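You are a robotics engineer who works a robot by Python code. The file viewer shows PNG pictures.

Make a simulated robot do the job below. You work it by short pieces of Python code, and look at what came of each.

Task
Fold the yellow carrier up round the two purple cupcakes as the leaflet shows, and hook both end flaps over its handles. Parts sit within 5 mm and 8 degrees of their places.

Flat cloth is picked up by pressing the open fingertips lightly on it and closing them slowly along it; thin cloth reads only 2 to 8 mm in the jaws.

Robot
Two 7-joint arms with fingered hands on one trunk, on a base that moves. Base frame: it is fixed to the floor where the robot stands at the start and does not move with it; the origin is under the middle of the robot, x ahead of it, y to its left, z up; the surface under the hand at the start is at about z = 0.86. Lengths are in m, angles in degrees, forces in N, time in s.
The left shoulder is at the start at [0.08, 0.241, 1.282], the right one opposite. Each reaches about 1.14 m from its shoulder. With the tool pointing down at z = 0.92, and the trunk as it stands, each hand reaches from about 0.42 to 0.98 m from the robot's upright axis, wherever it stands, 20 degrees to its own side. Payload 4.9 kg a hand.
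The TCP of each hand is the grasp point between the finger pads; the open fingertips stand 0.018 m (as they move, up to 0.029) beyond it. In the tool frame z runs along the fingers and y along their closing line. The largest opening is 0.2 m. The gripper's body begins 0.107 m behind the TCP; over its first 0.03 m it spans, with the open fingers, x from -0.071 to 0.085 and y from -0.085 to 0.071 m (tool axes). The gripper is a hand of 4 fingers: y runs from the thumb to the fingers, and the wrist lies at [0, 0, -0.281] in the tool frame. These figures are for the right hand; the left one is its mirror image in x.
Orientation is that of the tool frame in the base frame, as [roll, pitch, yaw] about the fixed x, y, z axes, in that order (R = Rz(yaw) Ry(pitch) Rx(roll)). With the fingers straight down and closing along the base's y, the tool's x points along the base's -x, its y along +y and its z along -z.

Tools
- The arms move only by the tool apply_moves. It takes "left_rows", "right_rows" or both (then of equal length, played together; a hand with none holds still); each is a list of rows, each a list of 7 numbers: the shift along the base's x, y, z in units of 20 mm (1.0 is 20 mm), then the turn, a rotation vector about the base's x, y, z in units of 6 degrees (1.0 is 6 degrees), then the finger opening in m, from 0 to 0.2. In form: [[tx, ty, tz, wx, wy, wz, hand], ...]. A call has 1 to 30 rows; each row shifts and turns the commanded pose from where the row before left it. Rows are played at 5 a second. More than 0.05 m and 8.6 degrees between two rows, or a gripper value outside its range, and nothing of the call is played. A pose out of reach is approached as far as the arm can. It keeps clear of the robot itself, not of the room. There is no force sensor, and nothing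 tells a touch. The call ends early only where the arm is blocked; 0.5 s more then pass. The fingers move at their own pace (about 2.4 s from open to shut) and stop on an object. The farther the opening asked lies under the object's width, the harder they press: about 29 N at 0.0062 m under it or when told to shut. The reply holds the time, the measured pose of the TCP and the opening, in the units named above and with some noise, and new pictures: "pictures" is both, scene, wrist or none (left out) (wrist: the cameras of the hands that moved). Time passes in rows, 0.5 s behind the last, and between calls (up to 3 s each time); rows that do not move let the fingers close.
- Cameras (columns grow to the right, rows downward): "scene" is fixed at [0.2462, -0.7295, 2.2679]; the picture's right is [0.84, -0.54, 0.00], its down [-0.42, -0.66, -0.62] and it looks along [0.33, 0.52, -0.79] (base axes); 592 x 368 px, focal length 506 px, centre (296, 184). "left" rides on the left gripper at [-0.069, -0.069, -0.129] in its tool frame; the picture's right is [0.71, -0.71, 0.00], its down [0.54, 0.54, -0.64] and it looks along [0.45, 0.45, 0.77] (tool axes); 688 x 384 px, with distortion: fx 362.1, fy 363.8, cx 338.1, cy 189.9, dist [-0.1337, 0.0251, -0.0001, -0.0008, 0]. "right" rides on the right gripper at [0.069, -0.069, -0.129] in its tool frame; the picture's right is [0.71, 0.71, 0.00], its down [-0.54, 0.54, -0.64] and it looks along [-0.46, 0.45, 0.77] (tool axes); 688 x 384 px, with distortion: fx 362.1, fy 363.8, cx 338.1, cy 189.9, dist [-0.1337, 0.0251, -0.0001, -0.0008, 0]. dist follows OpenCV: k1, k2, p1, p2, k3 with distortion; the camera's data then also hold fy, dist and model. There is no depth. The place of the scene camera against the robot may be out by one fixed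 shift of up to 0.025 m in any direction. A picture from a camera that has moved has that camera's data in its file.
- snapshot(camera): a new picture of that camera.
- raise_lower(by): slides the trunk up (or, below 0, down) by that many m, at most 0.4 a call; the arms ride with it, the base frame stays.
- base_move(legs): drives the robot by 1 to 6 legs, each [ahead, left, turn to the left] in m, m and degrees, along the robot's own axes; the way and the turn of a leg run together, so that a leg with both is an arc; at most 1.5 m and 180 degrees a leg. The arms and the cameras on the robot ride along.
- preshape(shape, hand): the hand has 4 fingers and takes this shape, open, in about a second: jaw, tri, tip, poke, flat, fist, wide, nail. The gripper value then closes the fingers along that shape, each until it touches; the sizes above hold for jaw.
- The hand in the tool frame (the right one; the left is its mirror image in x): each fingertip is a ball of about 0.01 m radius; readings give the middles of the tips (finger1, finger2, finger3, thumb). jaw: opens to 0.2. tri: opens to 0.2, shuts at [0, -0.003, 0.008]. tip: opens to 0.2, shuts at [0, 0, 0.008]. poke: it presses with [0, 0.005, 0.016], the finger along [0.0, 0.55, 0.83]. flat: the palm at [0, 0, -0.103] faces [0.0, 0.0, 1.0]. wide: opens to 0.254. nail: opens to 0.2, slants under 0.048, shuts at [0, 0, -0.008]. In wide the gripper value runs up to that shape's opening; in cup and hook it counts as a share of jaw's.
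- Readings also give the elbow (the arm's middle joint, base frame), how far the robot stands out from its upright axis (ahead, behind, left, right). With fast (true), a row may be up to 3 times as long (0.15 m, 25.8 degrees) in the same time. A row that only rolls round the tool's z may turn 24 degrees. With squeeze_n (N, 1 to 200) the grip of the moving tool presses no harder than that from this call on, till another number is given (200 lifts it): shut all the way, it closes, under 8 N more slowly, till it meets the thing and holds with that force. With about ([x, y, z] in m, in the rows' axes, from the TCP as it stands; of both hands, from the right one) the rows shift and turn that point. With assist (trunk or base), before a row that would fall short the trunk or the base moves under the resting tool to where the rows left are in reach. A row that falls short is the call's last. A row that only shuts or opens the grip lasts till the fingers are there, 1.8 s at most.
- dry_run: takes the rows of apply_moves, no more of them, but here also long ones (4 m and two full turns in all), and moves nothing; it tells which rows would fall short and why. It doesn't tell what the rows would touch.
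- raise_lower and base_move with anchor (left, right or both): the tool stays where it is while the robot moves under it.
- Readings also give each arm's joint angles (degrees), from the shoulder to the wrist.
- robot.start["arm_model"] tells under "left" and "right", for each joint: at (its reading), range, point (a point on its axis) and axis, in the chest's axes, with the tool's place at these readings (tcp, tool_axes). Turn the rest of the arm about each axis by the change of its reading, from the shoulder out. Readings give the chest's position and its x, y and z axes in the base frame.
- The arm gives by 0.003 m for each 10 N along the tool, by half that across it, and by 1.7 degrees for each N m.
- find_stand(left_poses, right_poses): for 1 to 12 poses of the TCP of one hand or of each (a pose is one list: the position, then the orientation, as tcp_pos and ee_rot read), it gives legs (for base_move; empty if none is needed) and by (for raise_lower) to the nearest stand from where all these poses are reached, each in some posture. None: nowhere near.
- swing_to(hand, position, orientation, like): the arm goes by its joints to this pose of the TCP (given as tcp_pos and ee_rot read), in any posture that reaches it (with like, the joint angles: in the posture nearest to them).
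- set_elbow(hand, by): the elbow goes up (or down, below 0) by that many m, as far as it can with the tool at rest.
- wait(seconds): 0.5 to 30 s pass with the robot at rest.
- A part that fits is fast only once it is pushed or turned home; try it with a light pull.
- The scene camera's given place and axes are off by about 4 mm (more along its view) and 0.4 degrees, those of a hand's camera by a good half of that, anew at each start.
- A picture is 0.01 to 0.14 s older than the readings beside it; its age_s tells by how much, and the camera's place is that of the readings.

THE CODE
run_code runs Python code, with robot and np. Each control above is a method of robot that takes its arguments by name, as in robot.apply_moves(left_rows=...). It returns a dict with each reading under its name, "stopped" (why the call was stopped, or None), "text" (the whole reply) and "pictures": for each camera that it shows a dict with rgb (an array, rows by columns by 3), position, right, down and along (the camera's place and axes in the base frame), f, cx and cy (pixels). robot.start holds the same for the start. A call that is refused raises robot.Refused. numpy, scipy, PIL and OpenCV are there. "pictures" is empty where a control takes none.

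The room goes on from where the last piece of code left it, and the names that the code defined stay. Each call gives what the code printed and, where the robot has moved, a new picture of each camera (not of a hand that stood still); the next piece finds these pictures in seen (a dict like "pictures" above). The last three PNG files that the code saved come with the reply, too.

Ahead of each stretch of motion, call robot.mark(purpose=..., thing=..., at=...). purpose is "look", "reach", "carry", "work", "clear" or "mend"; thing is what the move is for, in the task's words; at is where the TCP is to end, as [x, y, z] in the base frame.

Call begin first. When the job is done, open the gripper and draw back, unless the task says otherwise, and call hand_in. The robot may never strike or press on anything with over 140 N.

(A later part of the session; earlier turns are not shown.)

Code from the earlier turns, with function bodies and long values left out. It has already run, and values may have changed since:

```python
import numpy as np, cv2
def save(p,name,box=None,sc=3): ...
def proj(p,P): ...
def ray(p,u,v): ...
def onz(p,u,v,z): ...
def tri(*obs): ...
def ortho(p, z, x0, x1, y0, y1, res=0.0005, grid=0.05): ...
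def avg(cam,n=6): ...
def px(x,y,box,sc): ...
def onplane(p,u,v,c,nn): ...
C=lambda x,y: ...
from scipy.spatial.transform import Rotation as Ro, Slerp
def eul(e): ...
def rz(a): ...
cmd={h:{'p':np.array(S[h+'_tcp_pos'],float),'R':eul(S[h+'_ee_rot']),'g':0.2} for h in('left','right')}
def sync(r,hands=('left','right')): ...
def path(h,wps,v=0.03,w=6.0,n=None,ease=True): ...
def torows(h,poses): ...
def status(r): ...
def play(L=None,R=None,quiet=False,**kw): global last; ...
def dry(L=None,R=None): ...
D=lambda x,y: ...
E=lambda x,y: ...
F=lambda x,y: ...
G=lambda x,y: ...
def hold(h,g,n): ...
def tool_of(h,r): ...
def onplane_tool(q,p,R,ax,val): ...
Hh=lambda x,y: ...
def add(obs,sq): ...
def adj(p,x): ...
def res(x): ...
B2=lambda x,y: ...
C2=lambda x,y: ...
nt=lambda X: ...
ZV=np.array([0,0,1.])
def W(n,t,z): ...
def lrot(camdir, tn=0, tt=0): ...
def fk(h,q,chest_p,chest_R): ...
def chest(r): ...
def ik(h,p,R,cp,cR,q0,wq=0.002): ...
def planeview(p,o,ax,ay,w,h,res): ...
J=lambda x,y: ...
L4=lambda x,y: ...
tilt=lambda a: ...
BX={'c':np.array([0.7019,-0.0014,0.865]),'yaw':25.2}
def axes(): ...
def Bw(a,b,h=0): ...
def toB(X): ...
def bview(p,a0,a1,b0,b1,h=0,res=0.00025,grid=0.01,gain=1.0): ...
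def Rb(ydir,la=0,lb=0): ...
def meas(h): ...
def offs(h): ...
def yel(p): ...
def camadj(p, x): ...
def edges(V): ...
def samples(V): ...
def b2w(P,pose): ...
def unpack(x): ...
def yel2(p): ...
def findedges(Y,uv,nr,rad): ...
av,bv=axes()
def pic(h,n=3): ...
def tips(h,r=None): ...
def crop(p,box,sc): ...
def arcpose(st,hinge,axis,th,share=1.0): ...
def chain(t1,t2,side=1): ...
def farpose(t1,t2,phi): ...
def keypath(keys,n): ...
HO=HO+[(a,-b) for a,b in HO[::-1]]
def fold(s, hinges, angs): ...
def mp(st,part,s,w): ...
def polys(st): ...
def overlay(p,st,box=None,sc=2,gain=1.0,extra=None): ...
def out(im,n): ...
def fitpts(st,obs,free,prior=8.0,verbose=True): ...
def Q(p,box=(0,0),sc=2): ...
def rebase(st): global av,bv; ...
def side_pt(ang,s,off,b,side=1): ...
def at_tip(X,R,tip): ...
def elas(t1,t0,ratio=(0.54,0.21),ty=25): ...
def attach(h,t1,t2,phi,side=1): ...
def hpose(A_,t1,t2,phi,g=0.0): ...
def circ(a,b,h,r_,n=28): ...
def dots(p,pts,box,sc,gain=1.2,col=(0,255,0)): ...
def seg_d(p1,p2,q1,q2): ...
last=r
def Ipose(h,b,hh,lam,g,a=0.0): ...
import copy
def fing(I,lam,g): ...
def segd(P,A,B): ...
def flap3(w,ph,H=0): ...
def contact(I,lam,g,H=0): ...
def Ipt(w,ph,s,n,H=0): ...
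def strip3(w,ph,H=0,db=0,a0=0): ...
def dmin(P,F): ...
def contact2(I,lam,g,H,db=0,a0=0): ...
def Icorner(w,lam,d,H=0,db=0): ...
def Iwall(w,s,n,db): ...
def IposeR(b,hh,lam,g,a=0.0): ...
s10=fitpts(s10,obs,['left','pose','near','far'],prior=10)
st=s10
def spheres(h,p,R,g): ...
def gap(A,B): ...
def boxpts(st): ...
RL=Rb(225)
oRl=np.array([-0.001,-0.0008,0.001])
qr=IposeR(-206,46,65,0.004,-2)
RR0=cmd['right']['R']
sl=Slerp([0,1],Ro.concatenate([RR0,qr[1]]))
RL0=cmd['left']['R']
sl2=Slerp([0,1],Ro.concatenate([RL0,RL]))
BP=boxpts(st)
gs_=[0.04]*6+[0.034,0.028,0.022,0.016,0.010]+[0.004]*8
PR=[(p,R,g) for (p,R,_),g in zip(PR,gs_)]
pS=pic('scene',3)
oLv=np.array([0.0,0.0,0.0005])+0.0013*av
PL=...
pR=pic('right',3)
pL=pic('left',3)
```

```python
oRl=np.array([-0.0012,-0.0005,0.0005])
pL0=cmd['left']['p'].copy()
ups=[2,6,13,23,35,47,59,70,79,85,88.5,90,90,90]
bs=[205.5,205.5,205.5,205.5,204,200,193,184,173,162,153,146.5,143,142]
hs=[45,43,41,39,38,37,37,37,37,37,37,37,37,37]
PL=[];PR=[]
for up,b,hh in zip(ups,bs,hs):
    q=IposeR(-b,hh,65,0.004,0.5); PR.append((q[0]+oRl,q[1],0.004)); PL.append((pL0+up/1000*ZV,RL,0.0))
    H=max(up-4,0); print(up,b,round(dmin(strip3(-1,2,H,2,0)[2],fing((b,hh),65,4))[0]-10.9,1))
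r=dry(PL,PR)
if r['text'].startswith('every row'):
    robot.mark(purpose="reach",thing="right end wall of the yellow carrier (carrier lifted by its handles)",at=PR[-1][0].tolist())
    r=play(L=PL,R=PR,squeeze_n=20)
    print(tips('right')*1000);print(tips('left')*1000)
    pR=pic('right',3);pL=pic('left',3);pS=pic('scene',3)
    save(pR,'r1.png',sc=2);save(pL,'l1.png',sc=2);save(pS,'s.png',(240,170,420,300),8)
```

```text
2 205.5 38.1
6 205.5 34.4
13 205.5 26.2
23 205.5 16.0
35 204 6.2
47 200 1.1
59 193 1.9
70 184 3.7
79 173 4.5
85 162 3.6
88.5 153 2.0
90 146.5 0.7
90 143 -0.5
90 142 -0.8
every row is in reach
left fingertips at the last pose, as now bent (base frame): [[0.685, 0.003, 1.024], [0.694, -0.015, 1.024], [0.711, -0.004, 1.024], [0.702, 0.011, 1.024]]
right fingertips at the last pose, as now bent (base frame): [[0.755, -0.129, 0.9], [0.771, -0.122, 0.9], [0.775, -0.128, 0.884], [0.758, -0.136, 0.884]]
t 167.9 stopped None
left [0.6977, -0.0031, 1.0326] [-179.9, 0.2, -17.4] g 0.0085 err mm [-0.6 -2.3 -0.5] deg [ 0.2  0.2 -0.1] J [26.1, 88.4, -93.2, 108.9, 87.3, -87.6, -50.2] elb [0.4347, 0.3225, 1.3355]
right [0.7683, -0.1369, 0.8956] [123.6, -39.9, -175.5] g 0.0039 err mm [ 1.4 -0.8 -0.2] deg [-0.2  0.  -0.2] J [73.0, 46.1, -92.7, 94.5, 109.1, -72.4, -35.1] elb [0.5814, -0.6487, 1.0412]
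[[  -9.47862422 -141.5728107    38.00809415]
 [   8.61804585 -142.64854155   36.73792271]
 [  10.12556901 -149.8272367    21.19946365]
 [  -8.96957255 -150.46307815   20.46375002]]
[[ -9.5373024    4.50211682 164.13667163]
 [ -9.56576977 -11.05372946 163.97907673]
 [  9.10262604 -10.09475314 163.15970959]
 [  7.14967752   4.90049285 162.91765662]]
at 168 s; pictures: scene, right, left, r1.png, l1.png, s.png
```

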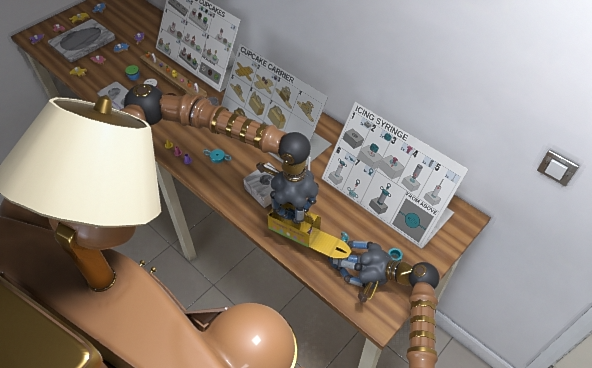

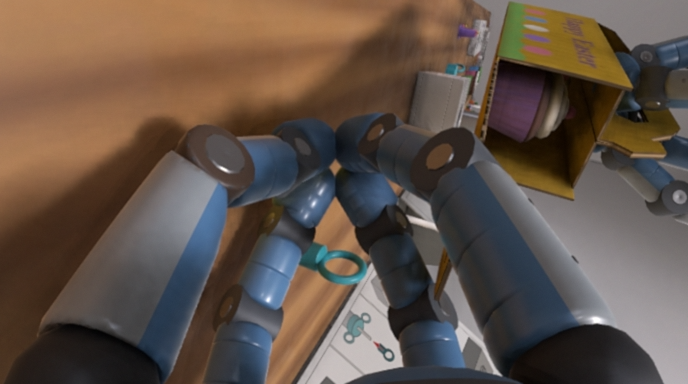

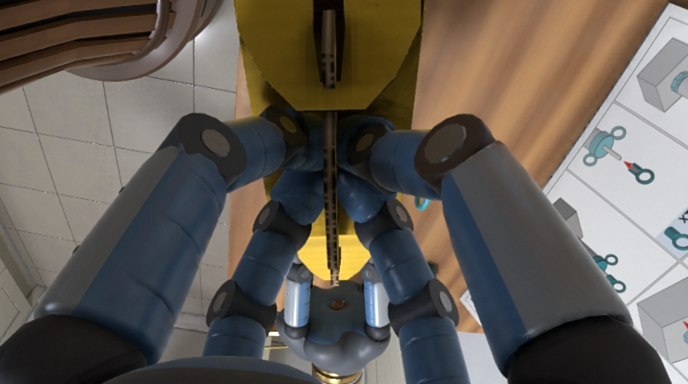

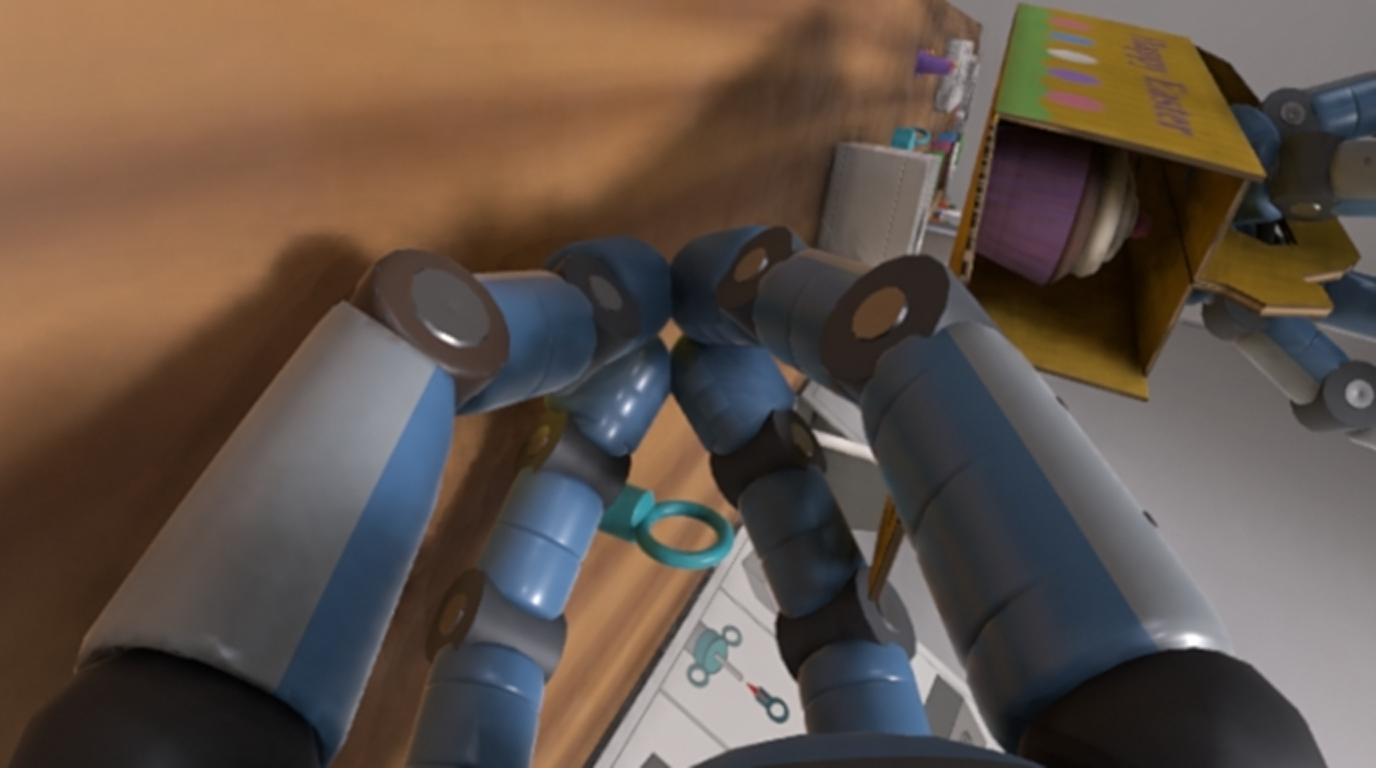

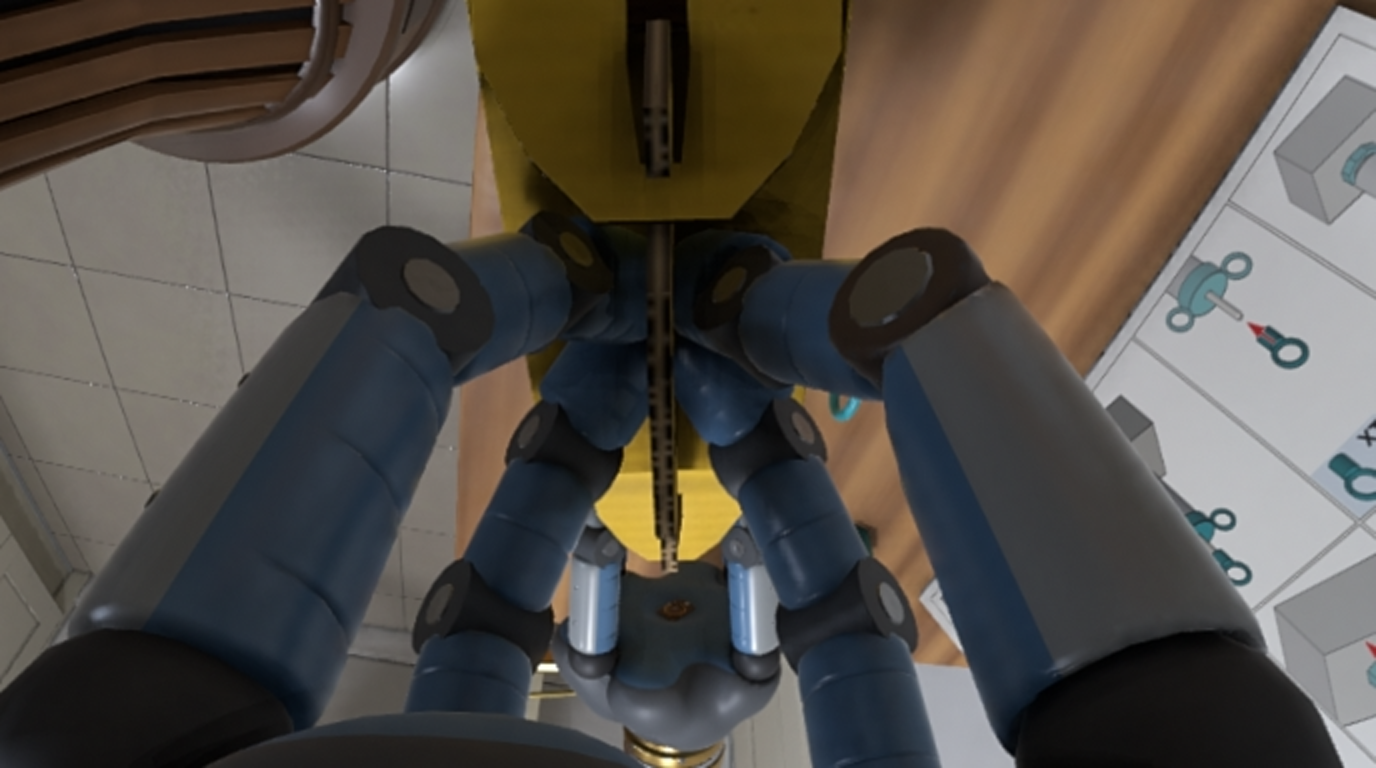

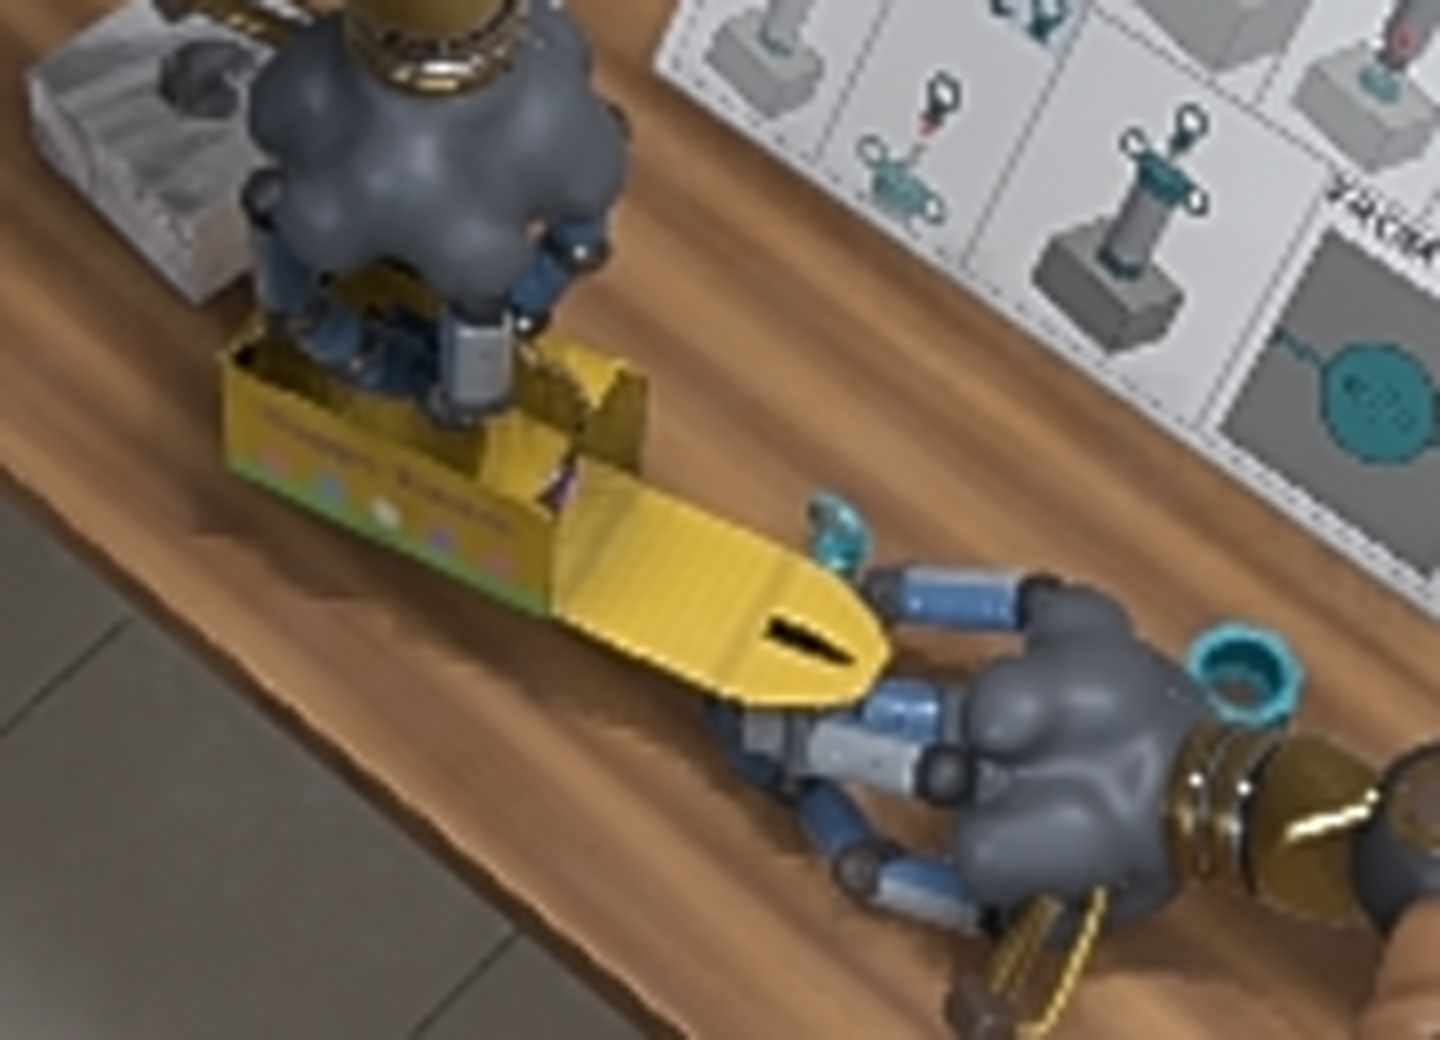

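```python
qL=Q(pL,(0,0),2);qR=Q(pR,(0,0),2);qS=Q(pS,(240,170),8)
s11=copy.deepcopy(st); s11['pose']=[0,-2,0,86]; s11['right']=[1,4]
obs=[(qR(1264,179),'near',102,-70),(qR(1186,37),'near',102,70),(qR(998,114),'near',35.5,-70),(qR(1020,4),'near',35.5,70),(qR(1147,398),'far',102,-70),(qR(1195,284),'near',137,-60),(qR(1328,310),'near',174.5,-57.8),(qR(1262,308),'near',154.7,-66),
(qR(874,600),'right',174.9,22),(qL(649,560),'right',186.9,-11),(qL(696,560),'right',186.9,11),(qL(596,221),'left',186.9,-11),(qL(732,219),'left',186.9,11),(qL(680,493),'right',142,5.5),
(qS(890,652),'right',186.9,11),(qS(868,692),'right',186.9,-11),(qS(552,614),'near',35.5,-70),(qS(224,467),'near',35.5,70)]
s11=fitpts(s11,obs,['pose','right','near','far','left'],prior=3)
print([(toB(mp(s11,'right',s,0))*1000).round(1) for s in(71,137,177,187)])
for sd in('far','near'): print(sd,[ (toB(mp(s11,sd,s,0))*1000).round(1) for s in(102,137,192.7)])
out(overlay(pL,s11,(200,0,480,340),4,1.4),'l1.png')
out(overlay(pR,s11,(380,0,688,340),4,1.5),'r1.png')
print('ring',(toB(onz(*qS(838,560),0.87))*1000).round(),'cap',(toB(onz(*qS(1245,675),0.885))*1000).round())
```

```text
{'pose': [0.4, -3.5, -0.2, 87.5], 'far': [91.7, 95.4, -93.9], 'near': [89.5, 93.4, -93.2], 'left': [88.6, 38.4], 'right': [1.2, 2.2]} res [0.6 3.6 5.  6.3 3.4 1.6 0.9 0.1 5.2 0.1 0.2 1.1 0.6 2.4 0.6 0.4 0.7 1.8]
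[array([  0.2, -74.5,  86.6]), array([   0. , -140.5,   88. ]), array([-1.000e-01, -1.804e+02,  9.040e+01]), array([  -0.2, -190.4,   91. ])]
far [array([ 33.9,  -3.6, 153.1]), array([ -0.8,  -3.5, 148.7]), array([ -3.9,  -3.5, 204.3])]
near [array([-35.6,  -3.4, 153.1]), array([ -0.6,  -3.5, 151.3]), array([ -0.9,  -3.5, 207. ])]
ring [  85. -137.    7.] cap [ 107. -301.   22.]
at 168 s; pictures: l1.png, r1.png
```

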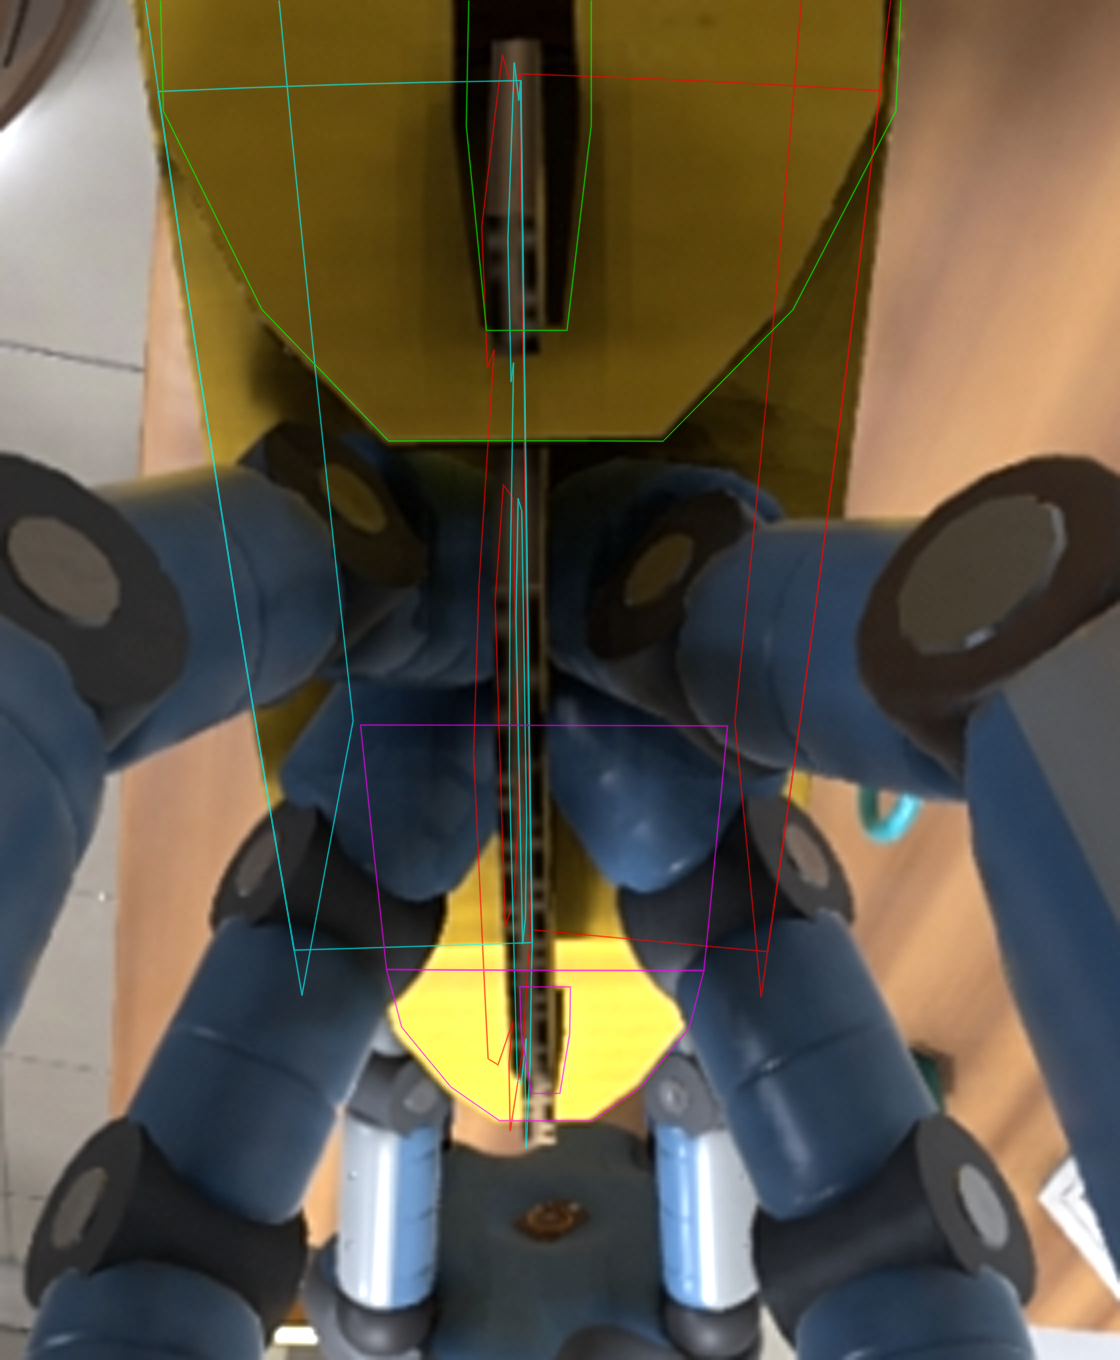

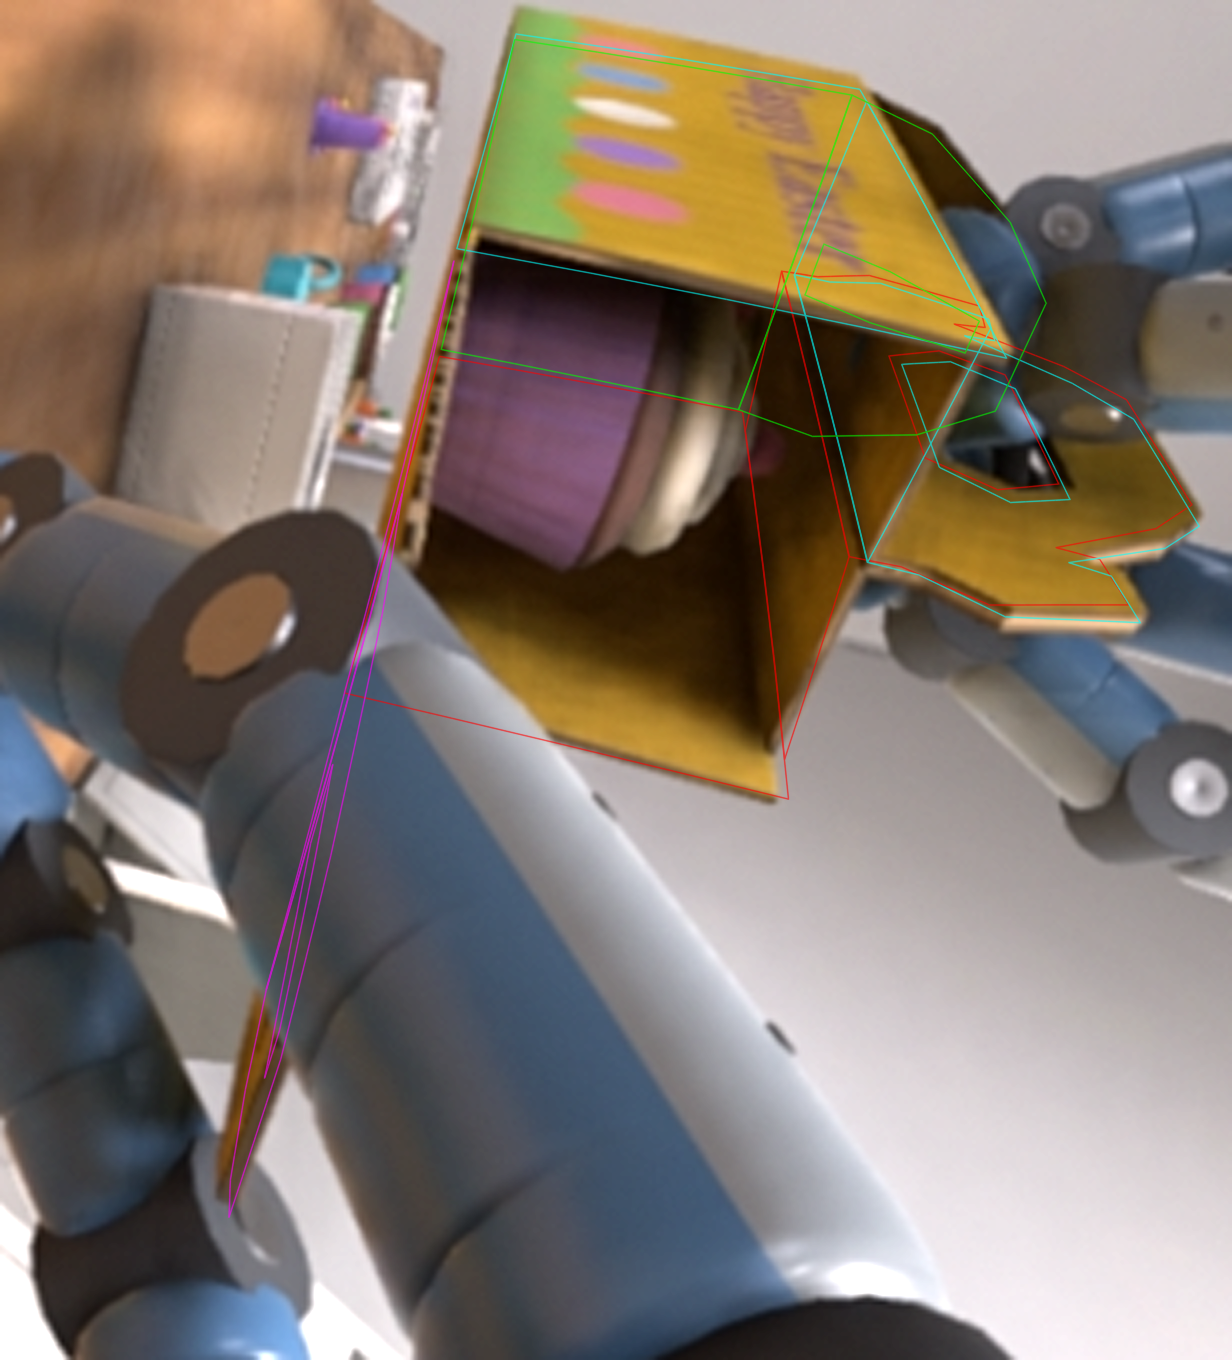

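```python
aR=-0.5
oRl=np.array([-0.0012,-0.0005,0.0005])+0.0008*av
pLtop=cmd['left']['p'].copy(); PL=[];PR=[]
seq=[(1.5,0),(6,0),(13,0),(21,0),(29,0),(37,3),(44.5,9),(52,16),(59,22.5),(66,29),(72.5,35.5),(78,41.5),(82.5,46.5),(86,51),(88.3,55.5),(89.3,60),(89.5,65),(89.5,70),(89.5,75),(89.5,79.5),(89.5,83.5),(89.5,87),(89.5,89.7),(89.5,91.5),(89.5,92.3)]
for dr,w in seq:
    H=max(87.5-dr,0); lam=np.interp(w,[0,35,68,92],[65,65,56,51]); db=np.interp(H,[0,50],[2.2,3.0])
    if w<=0: I=np.array([142.3,37.3])
    elif w<=62: I=Icorner(w,lam,13,H,db)+np.interp(w,[0,62],[0,1.3])*np.array([-0.9,0.4])
    else: I=Iwall(w,np.interp(w,[65,92],[124.3,126.5]),np.interp(w,[65,80],[9.5,9.2]),db)
    q=IposeR(-I[0],I[1],lam,0.004,aR); PR.append((q[0]+oRl,q[1],0.004)); PL.append((pLtop-dr/1000*ZV,RL,0.0))
    print(dr,w,I.round(1),round(gap(spheres('left',*PL[-1]),spheres('right',*PR[-1]))*1000))
r=dry(PL,PR)
if r['text'].startswith('every row'):
    robot.mark(purpose="work",thing="right end wall of the yellow carrier: fold up",at=PR[-1][0].tolist())
    r=play(L=PL,R=PR,squeeze_n=20)
    print(tips('right')*1000);print(tips('left')*1000)
    pR=pic('right',3);pL=pic('left',3);pS=pic('scene',3)
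    out(np.clip(crop(pL,(240,0,430,340),4)*1.6,0,255).astype(np.uint8),'l2.png')
    out(np.clip(crop(pR,(220,0,620,260),4)*1.5,0,255).astype(np.uint8),'r2.png')
```

```text
1.5 0 [142.3  37.3] 154
6 0 [142.3  37.3] 151
13 0 [142.3  37.3] 146
21 0 [142.3  37.3] 141
29 0 [142.3  37.3] 136
37 3 [142.5  36.3] 133
44.5 9 [141.6  35.7] 128
52 16 [139.6  36.2] 122
59 22.5 [136.9  36.3] 117
66 29 [133.4  36.1] 111
72.5 35.5 [129.2  36. ] 104
78 41.5 [125.2  36. ] 97
82.5 46.5 [121.4  35.8] 92
86 51 [117.7  35.8] 87
88.3 55.5 [113.8  37.5] 81
89.3 60 [109.7  40.4] 75
89.5 65 [104.3  43.4] 68
89.5 70 [100.4  46.4] 63
89.5 75 [96.2 49. ] 58
89.5 79.5 [92.2 51. ] 53
89.5 83.5 [88.5 52.5] 48
89.5 87 [85.3 53.6] 45
89.5 89.7 [82.7 54.4] 42
89.5 91.5 [80.9 54.8] 40
89.5 92.3 [80.2 54.9] 39
every row is in reach
left fingertips at the last pose, as now bent (base frame): [[0.686, 0.001, 0.937], [0.694, -0.013, 0.936], [0.709, -0.004, 0.935], [0.702, 0.009, 0.936]]
right fingertips at the last pose, as now bent (base frame): [[0.726, -0.075, 0.918], [0.742, -0.067, 0.917], [0.748, -0.076, 0.904], [0.731, -0.085, 0.904]]
t 173.3 stopped None
left [0.6984, -0.0009, 0.9476] [-179.5, 0.1, -17.5] g 0.0084 err mm [ 0.1 -0.1  4. ] deg [ 0.5 -0.1 -0.2] J [25.7, 82.7, -99.7, 106.6, 79.7, -83.1, -50.8] elb [0.4356, 0.3151, 1.2865]
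right [0.7409, -0.084, 0.9174] [139.1, -33.3, 175.4] g 0.0044 err mm [ 2.6 -2.   0.9] deg [-0.2 -0.   0. ] J [65.6, 53.5, -94.7, 105.5, 95.8, -65.8, -15.0] elb [0.6312, -0.6419, 1.0797]
[[ -8.62365421 -83.3936262   55.49422657]
 [  9.12362387 -84.39622346  54.55671953]
 [  8.25926452 -94.53930986  41.47884963]
 [ -8.64028056 -94.0727119   41.75752929]]
[[-7.62862786  6.66104742 78.51140246]
 [-8.3979505  -9.74664931 79.18640671]
 [ 9.35831467 -9.16508988 78.07878055]
 [ 8.84937994  6.53565835 77.99223353]]
at 173 s; pictures: scene, right, left, l2.png, r2.png
```

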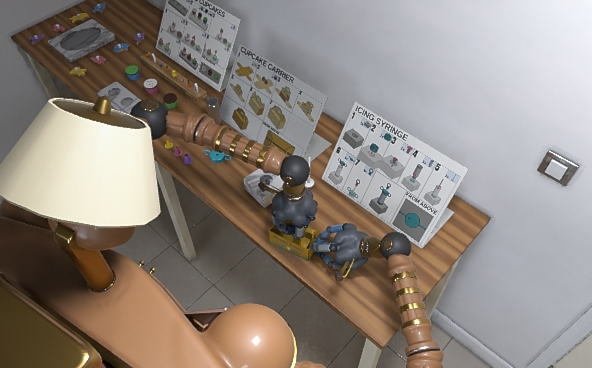

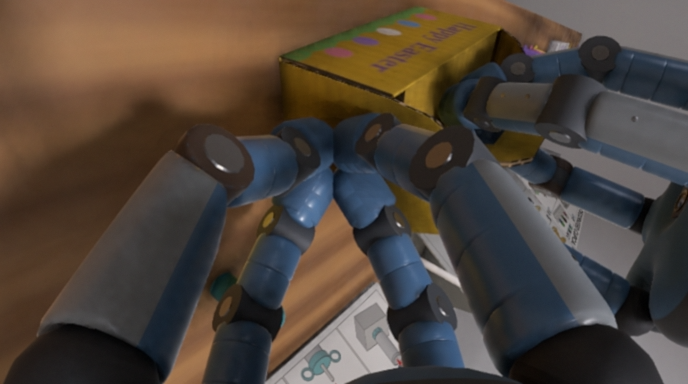

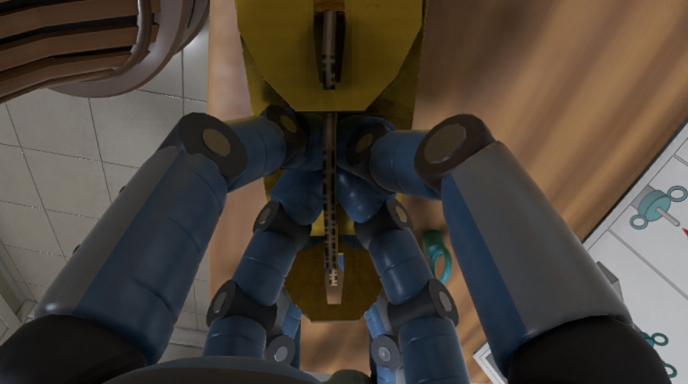

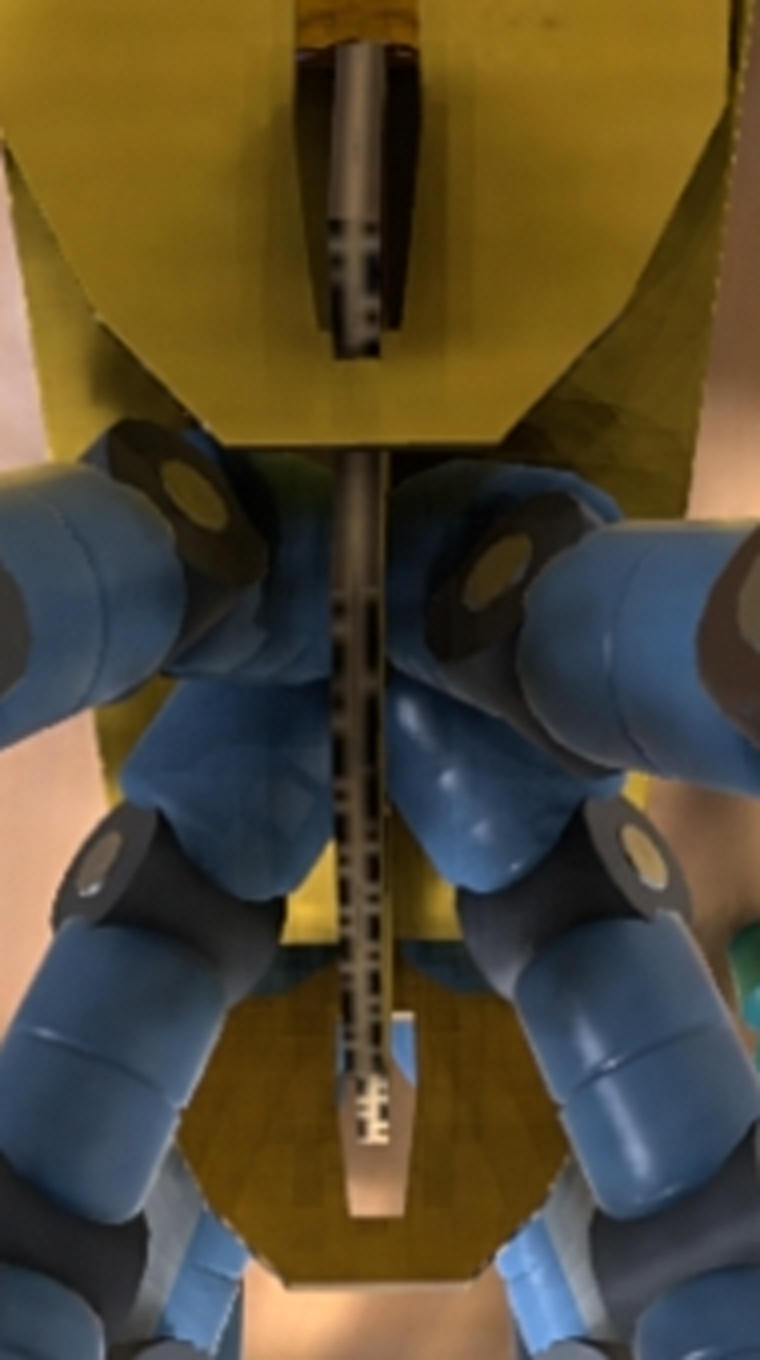

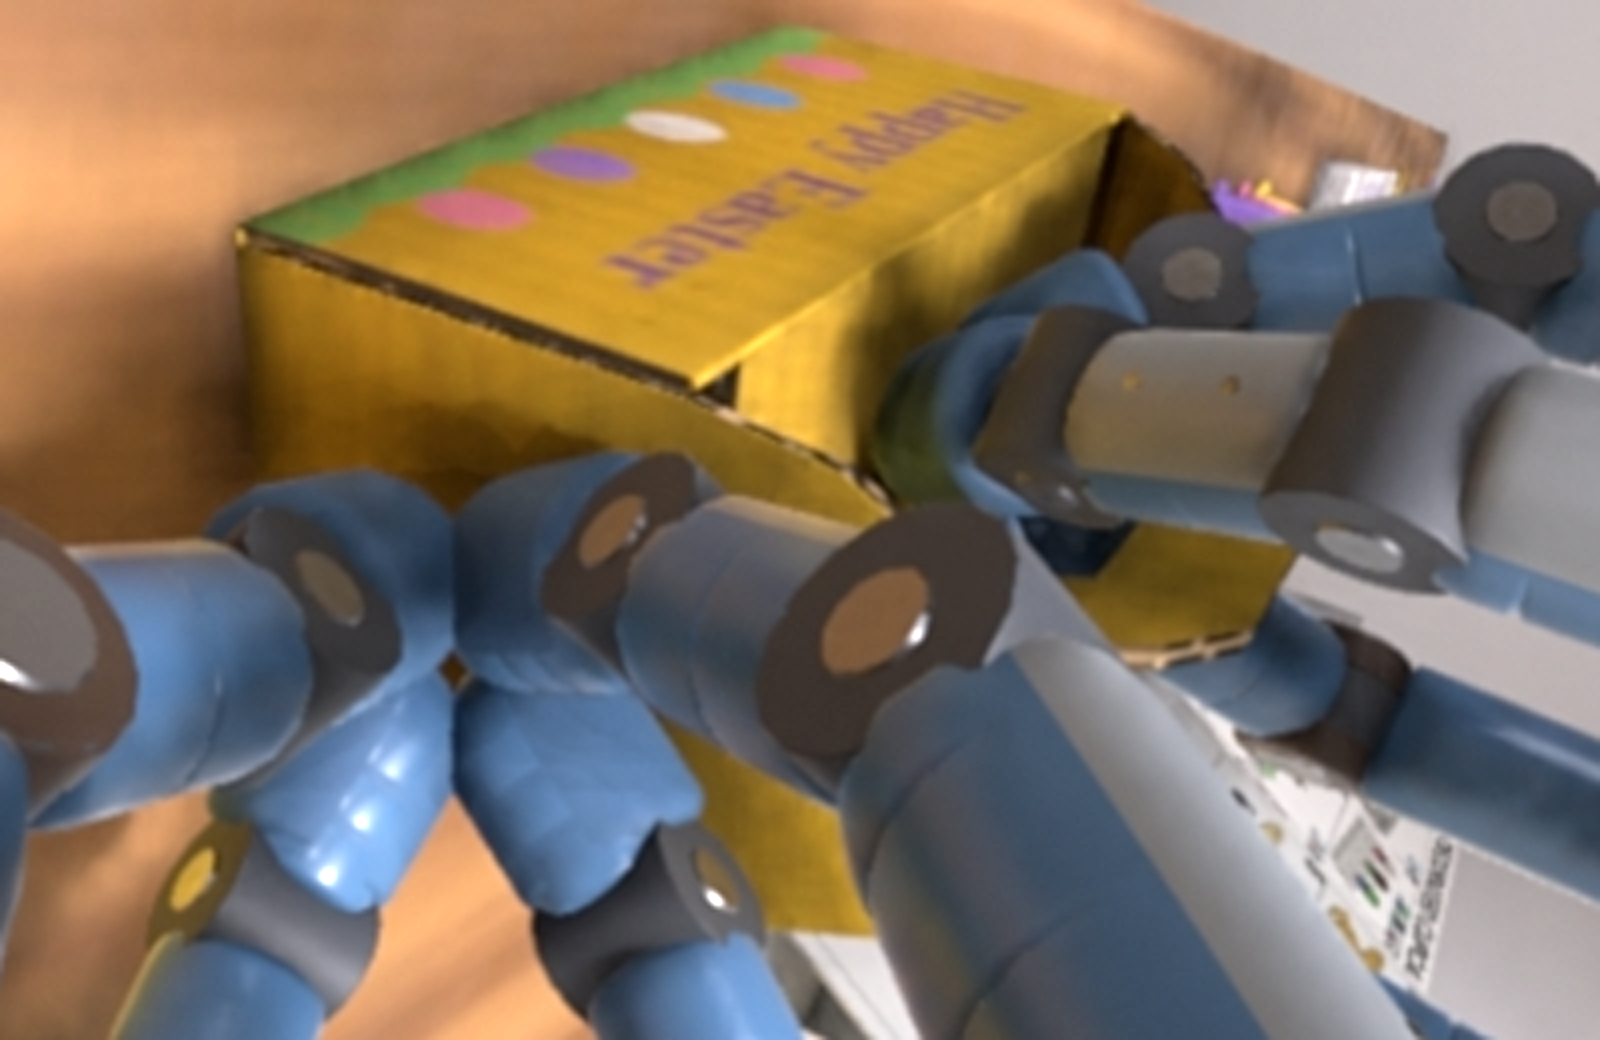

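```python
qL=Q(pL,(240,0),4);qR=Q(pR,(220,0),4)
s12=copy.deepcopy(st); s12['pose']=[0,-1,0]; s12['right']=[90,8]
obs=[(qR(693,386),'near',102,-70),(qR(1122,110),'near',102,70),(qR(243,226),'near',35.5,-70),(qR(785,27),'near',35.5,70),(qR(700,398),'right',137,-34.2),(qR(858,473),'right',154.9,-32.1),
(qL(287,1284),'right',186.9,-11),(qL(470,1284),'right',186.9,11),(qL(376,1216),'right',177,0),(qL(413,1014),'right',142,5.5),(qL(223,443),'left',186.9,-11),(qL(500,441),'left',186.9,11),(qL(360,329),'left',177,0),
(qL(343,222),'near',174.5,57.8),(qL(370,222),'far',174.5,57.8),(qL(345,357),'near',173.4,45.5),(qL(370,357),'far',173.4,45.5),(qL(365,1143),'near',174.5,-57.8),(qL(382,1143),'far',174.5,-57.8),(qL(430,942),'far',137,-60)][:-1]
s12=fitpts(s12,obs,['pose','right','near','far','left'],prior=6)
for e in('right','left'): print(e,[(toB(mp(s12,e,s,0))*1000).round(1) for s in(71,137,177,187)])
for sd in('far','near'): print(sd,[ (toB(mp(s12,sd,s,0))*1000).round(1) for s in(102,137,192.7)])
print([(toB(mp(s12,'near',v[0],-v[1]))*1000).round(1) for v in HO[2:7]])
out(overlay(pL,s12,(240,0,430,340),4,1.6),'l1.png')
out(overlay(pR,s12,(220,0,620,260),4,1.5),'r1.png')
```

```text
{'pose': [1.9, -0.9, 0.0], 'far': [91.0, 92.3, -95.9], 'near': [88.2, 95.1, -90.9], 'left': [89.9, 36.6], 'right': [92.8, -3.8]} res [1.5 2.9 7.9 5.9 2.1 1.7 0.5 2.4 0.7 2.1 0.4 1.  0.5 0.3 0.3 1.9 1.9 0.6
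 0.6]
right [array([  1.9, -71.9,  -0.9]), array([  1.9, -68.7,  65. ]), array([  1.9, -69.4, 105. ]), array([  1.9, -69.6, 115. ])]
left [array([ 1.8, 70.1, -0.9]), array([ 1.8, 70.1, 65.1]), array([ 1.8, 46.3, 97.2]), array([  1.8,  40.4, 105.3])]
far [array([36.1, -0.9, 65.6]), array([ 1.2, -0.9, 63.6]), array([  3.7,  -0.9, 119.2])]
near [array([-35.7,  -0.9,  65.6]), array([-0.8, -0.9, 63.5]), array([  1.6,  -0.9, 119.2])]
[array([ -0. , -66.9,  81.2]), array([  0.8, -58.7, 101. ]), array([  0.8, -46.4,  99.9]), array([  0.5, -45.4,  94.1]), array([  1.2, -32.3, 111.1])]
at 173 s; pictures: l1.png, r1.png
```

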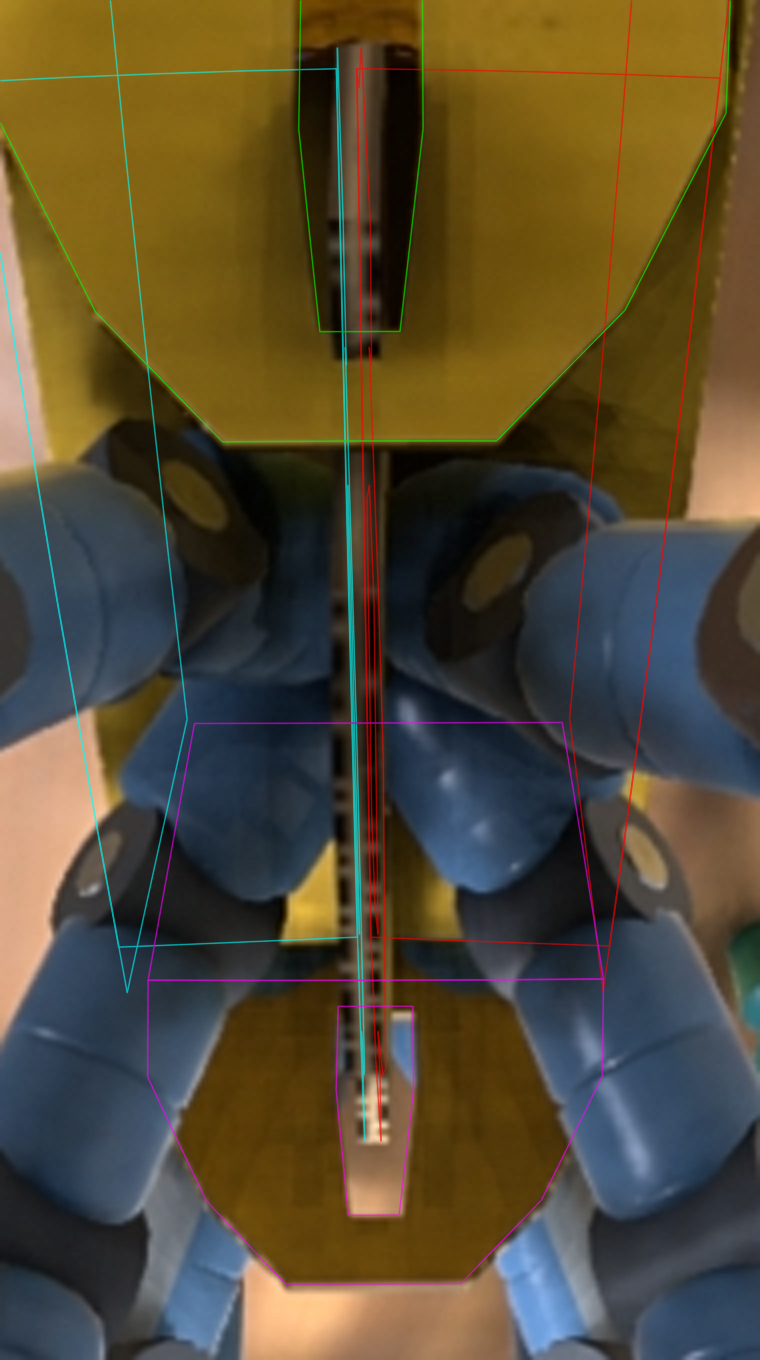

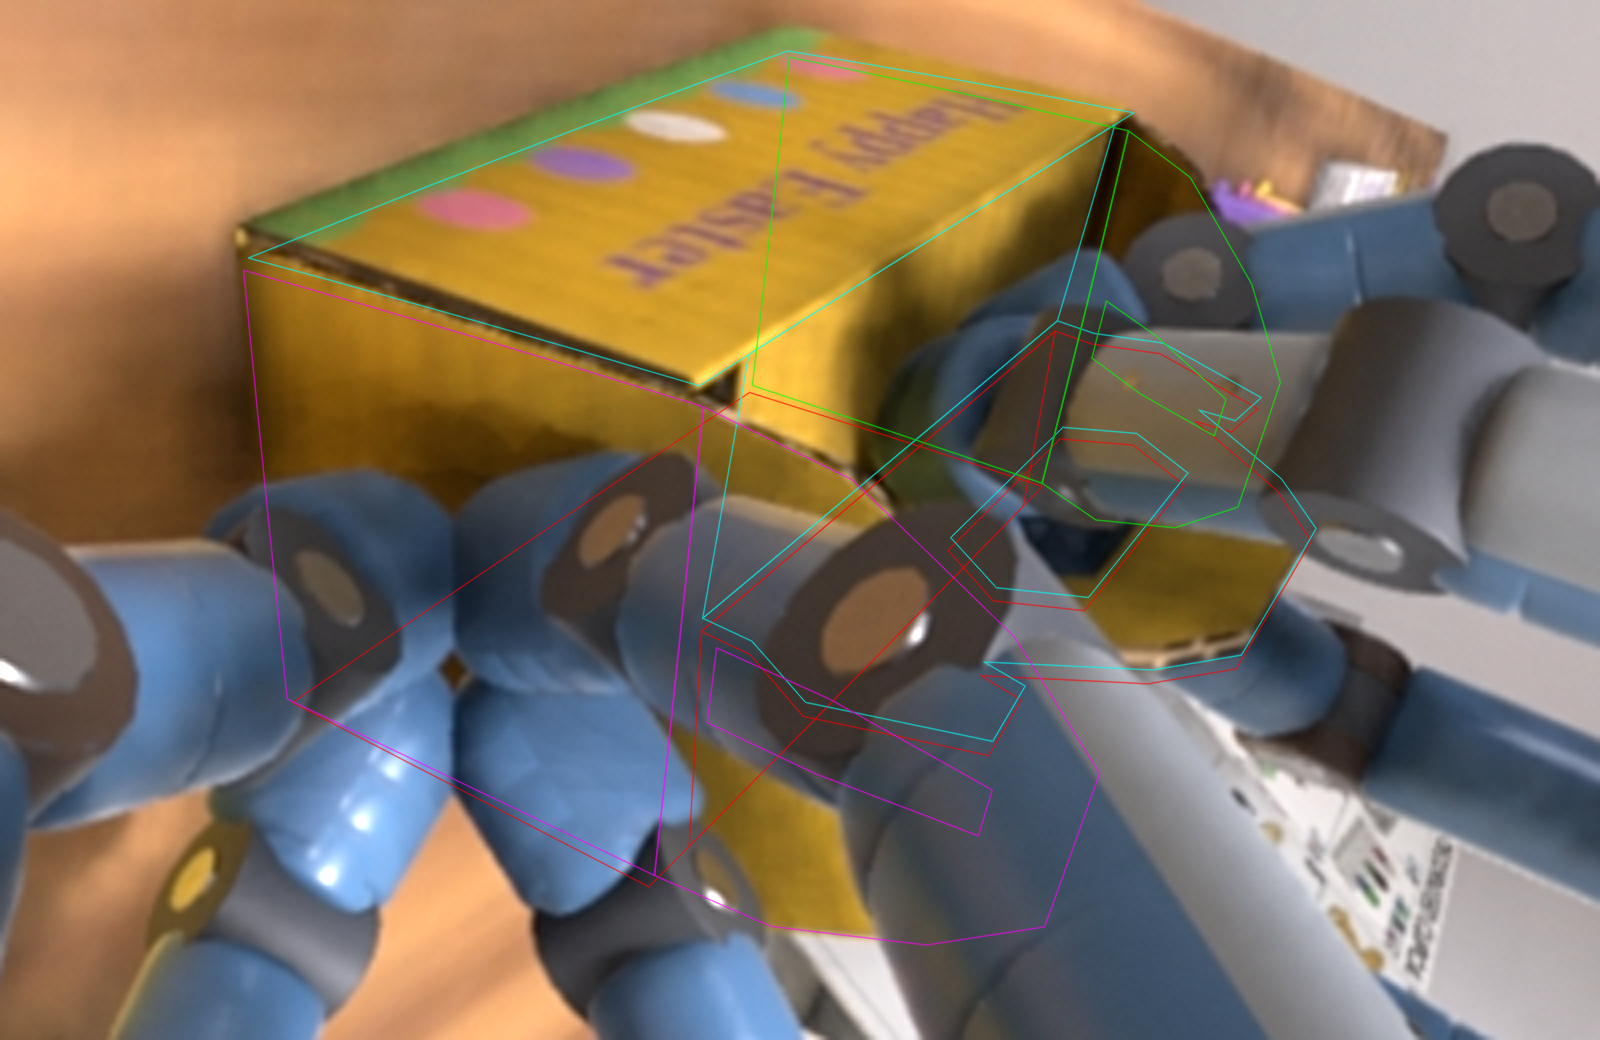

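```python
st=s12
oR2=oRl+0.0013*bv-0.0005*ZV
rows=[(82.3,58,51,.004),(82,64,51,.008),(81,71.5,51,.012),(79.3,79,51,.016),(76.3,85.5,50,.020),(72.5,89.7,49,.024),(68.8,91,48,.024),(65.5,91.2,47,.024),(63,90.8,46,.024),(61.5,90.3,45.5,.024),(61.5,90.3,45.5,.024)]
PR=[]
SL=spheres('left',np.array(last['left_tcp_pos']),RL,0.004)
for b,hh,lam,g in rows:
    q=IposeR(-b,hh,lam,g,0.3); PR.append((q[0]+oR2,q[1],g))
    r_=0.01+g/2; print(b,round(gap(SL,spheres('right',*q))*1000,1),(toB(q[0]+q[1].apply([-r_/2,-r_/2,0.008]))*1000).round(1))
dry(None,PR);
for X in([-0.0085,-0.0839,0.055],[0.0085,-0.0839,0.055]): print(proj(pL,Bw(*X)))
out(dots(pL,[Bw(a/1000,-0.0745,0.061) for a in(-20,-15,0,15,20)],(280,200,390,290),10,2.2),'l1.png')
```

```text
82.3 40.5 [  0.3 -93.   44.8]
82 38.1 [  0.3 -94.5  48.6]
81 35.0 [  0.3 -95.2  53.9]
79.3 30.5 [  0.3 -95.3  59.2]
76.3 25.3 [  0.3 -94.5  63.8]
72.5 20.3 [  0.3 -92.9  66.2]
68.8 16.0 [  0.3 -89.6  67.9]
65.5 12.3 [  0.3 -86.7  68.4]
63 9.5 [  0.3 -84.6  68.4]
61.5 8.0 [  0.3 -83.3  68.1]
61.5 8.0 [  0.3 -83.3  68.1]
every row is in reach
right fingertips at the last pose, as now bent (base frame): [[0.72, -0.063, 0.947], [0.736, -0.055, 0.947], [0.741, -0.065, 0.934], [0.726, -0.073, 0.935]]
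[317.77605438 248.67869832]
[344.03376367 248.61904173]
at 173 s; pictures: scene, l1.png
```

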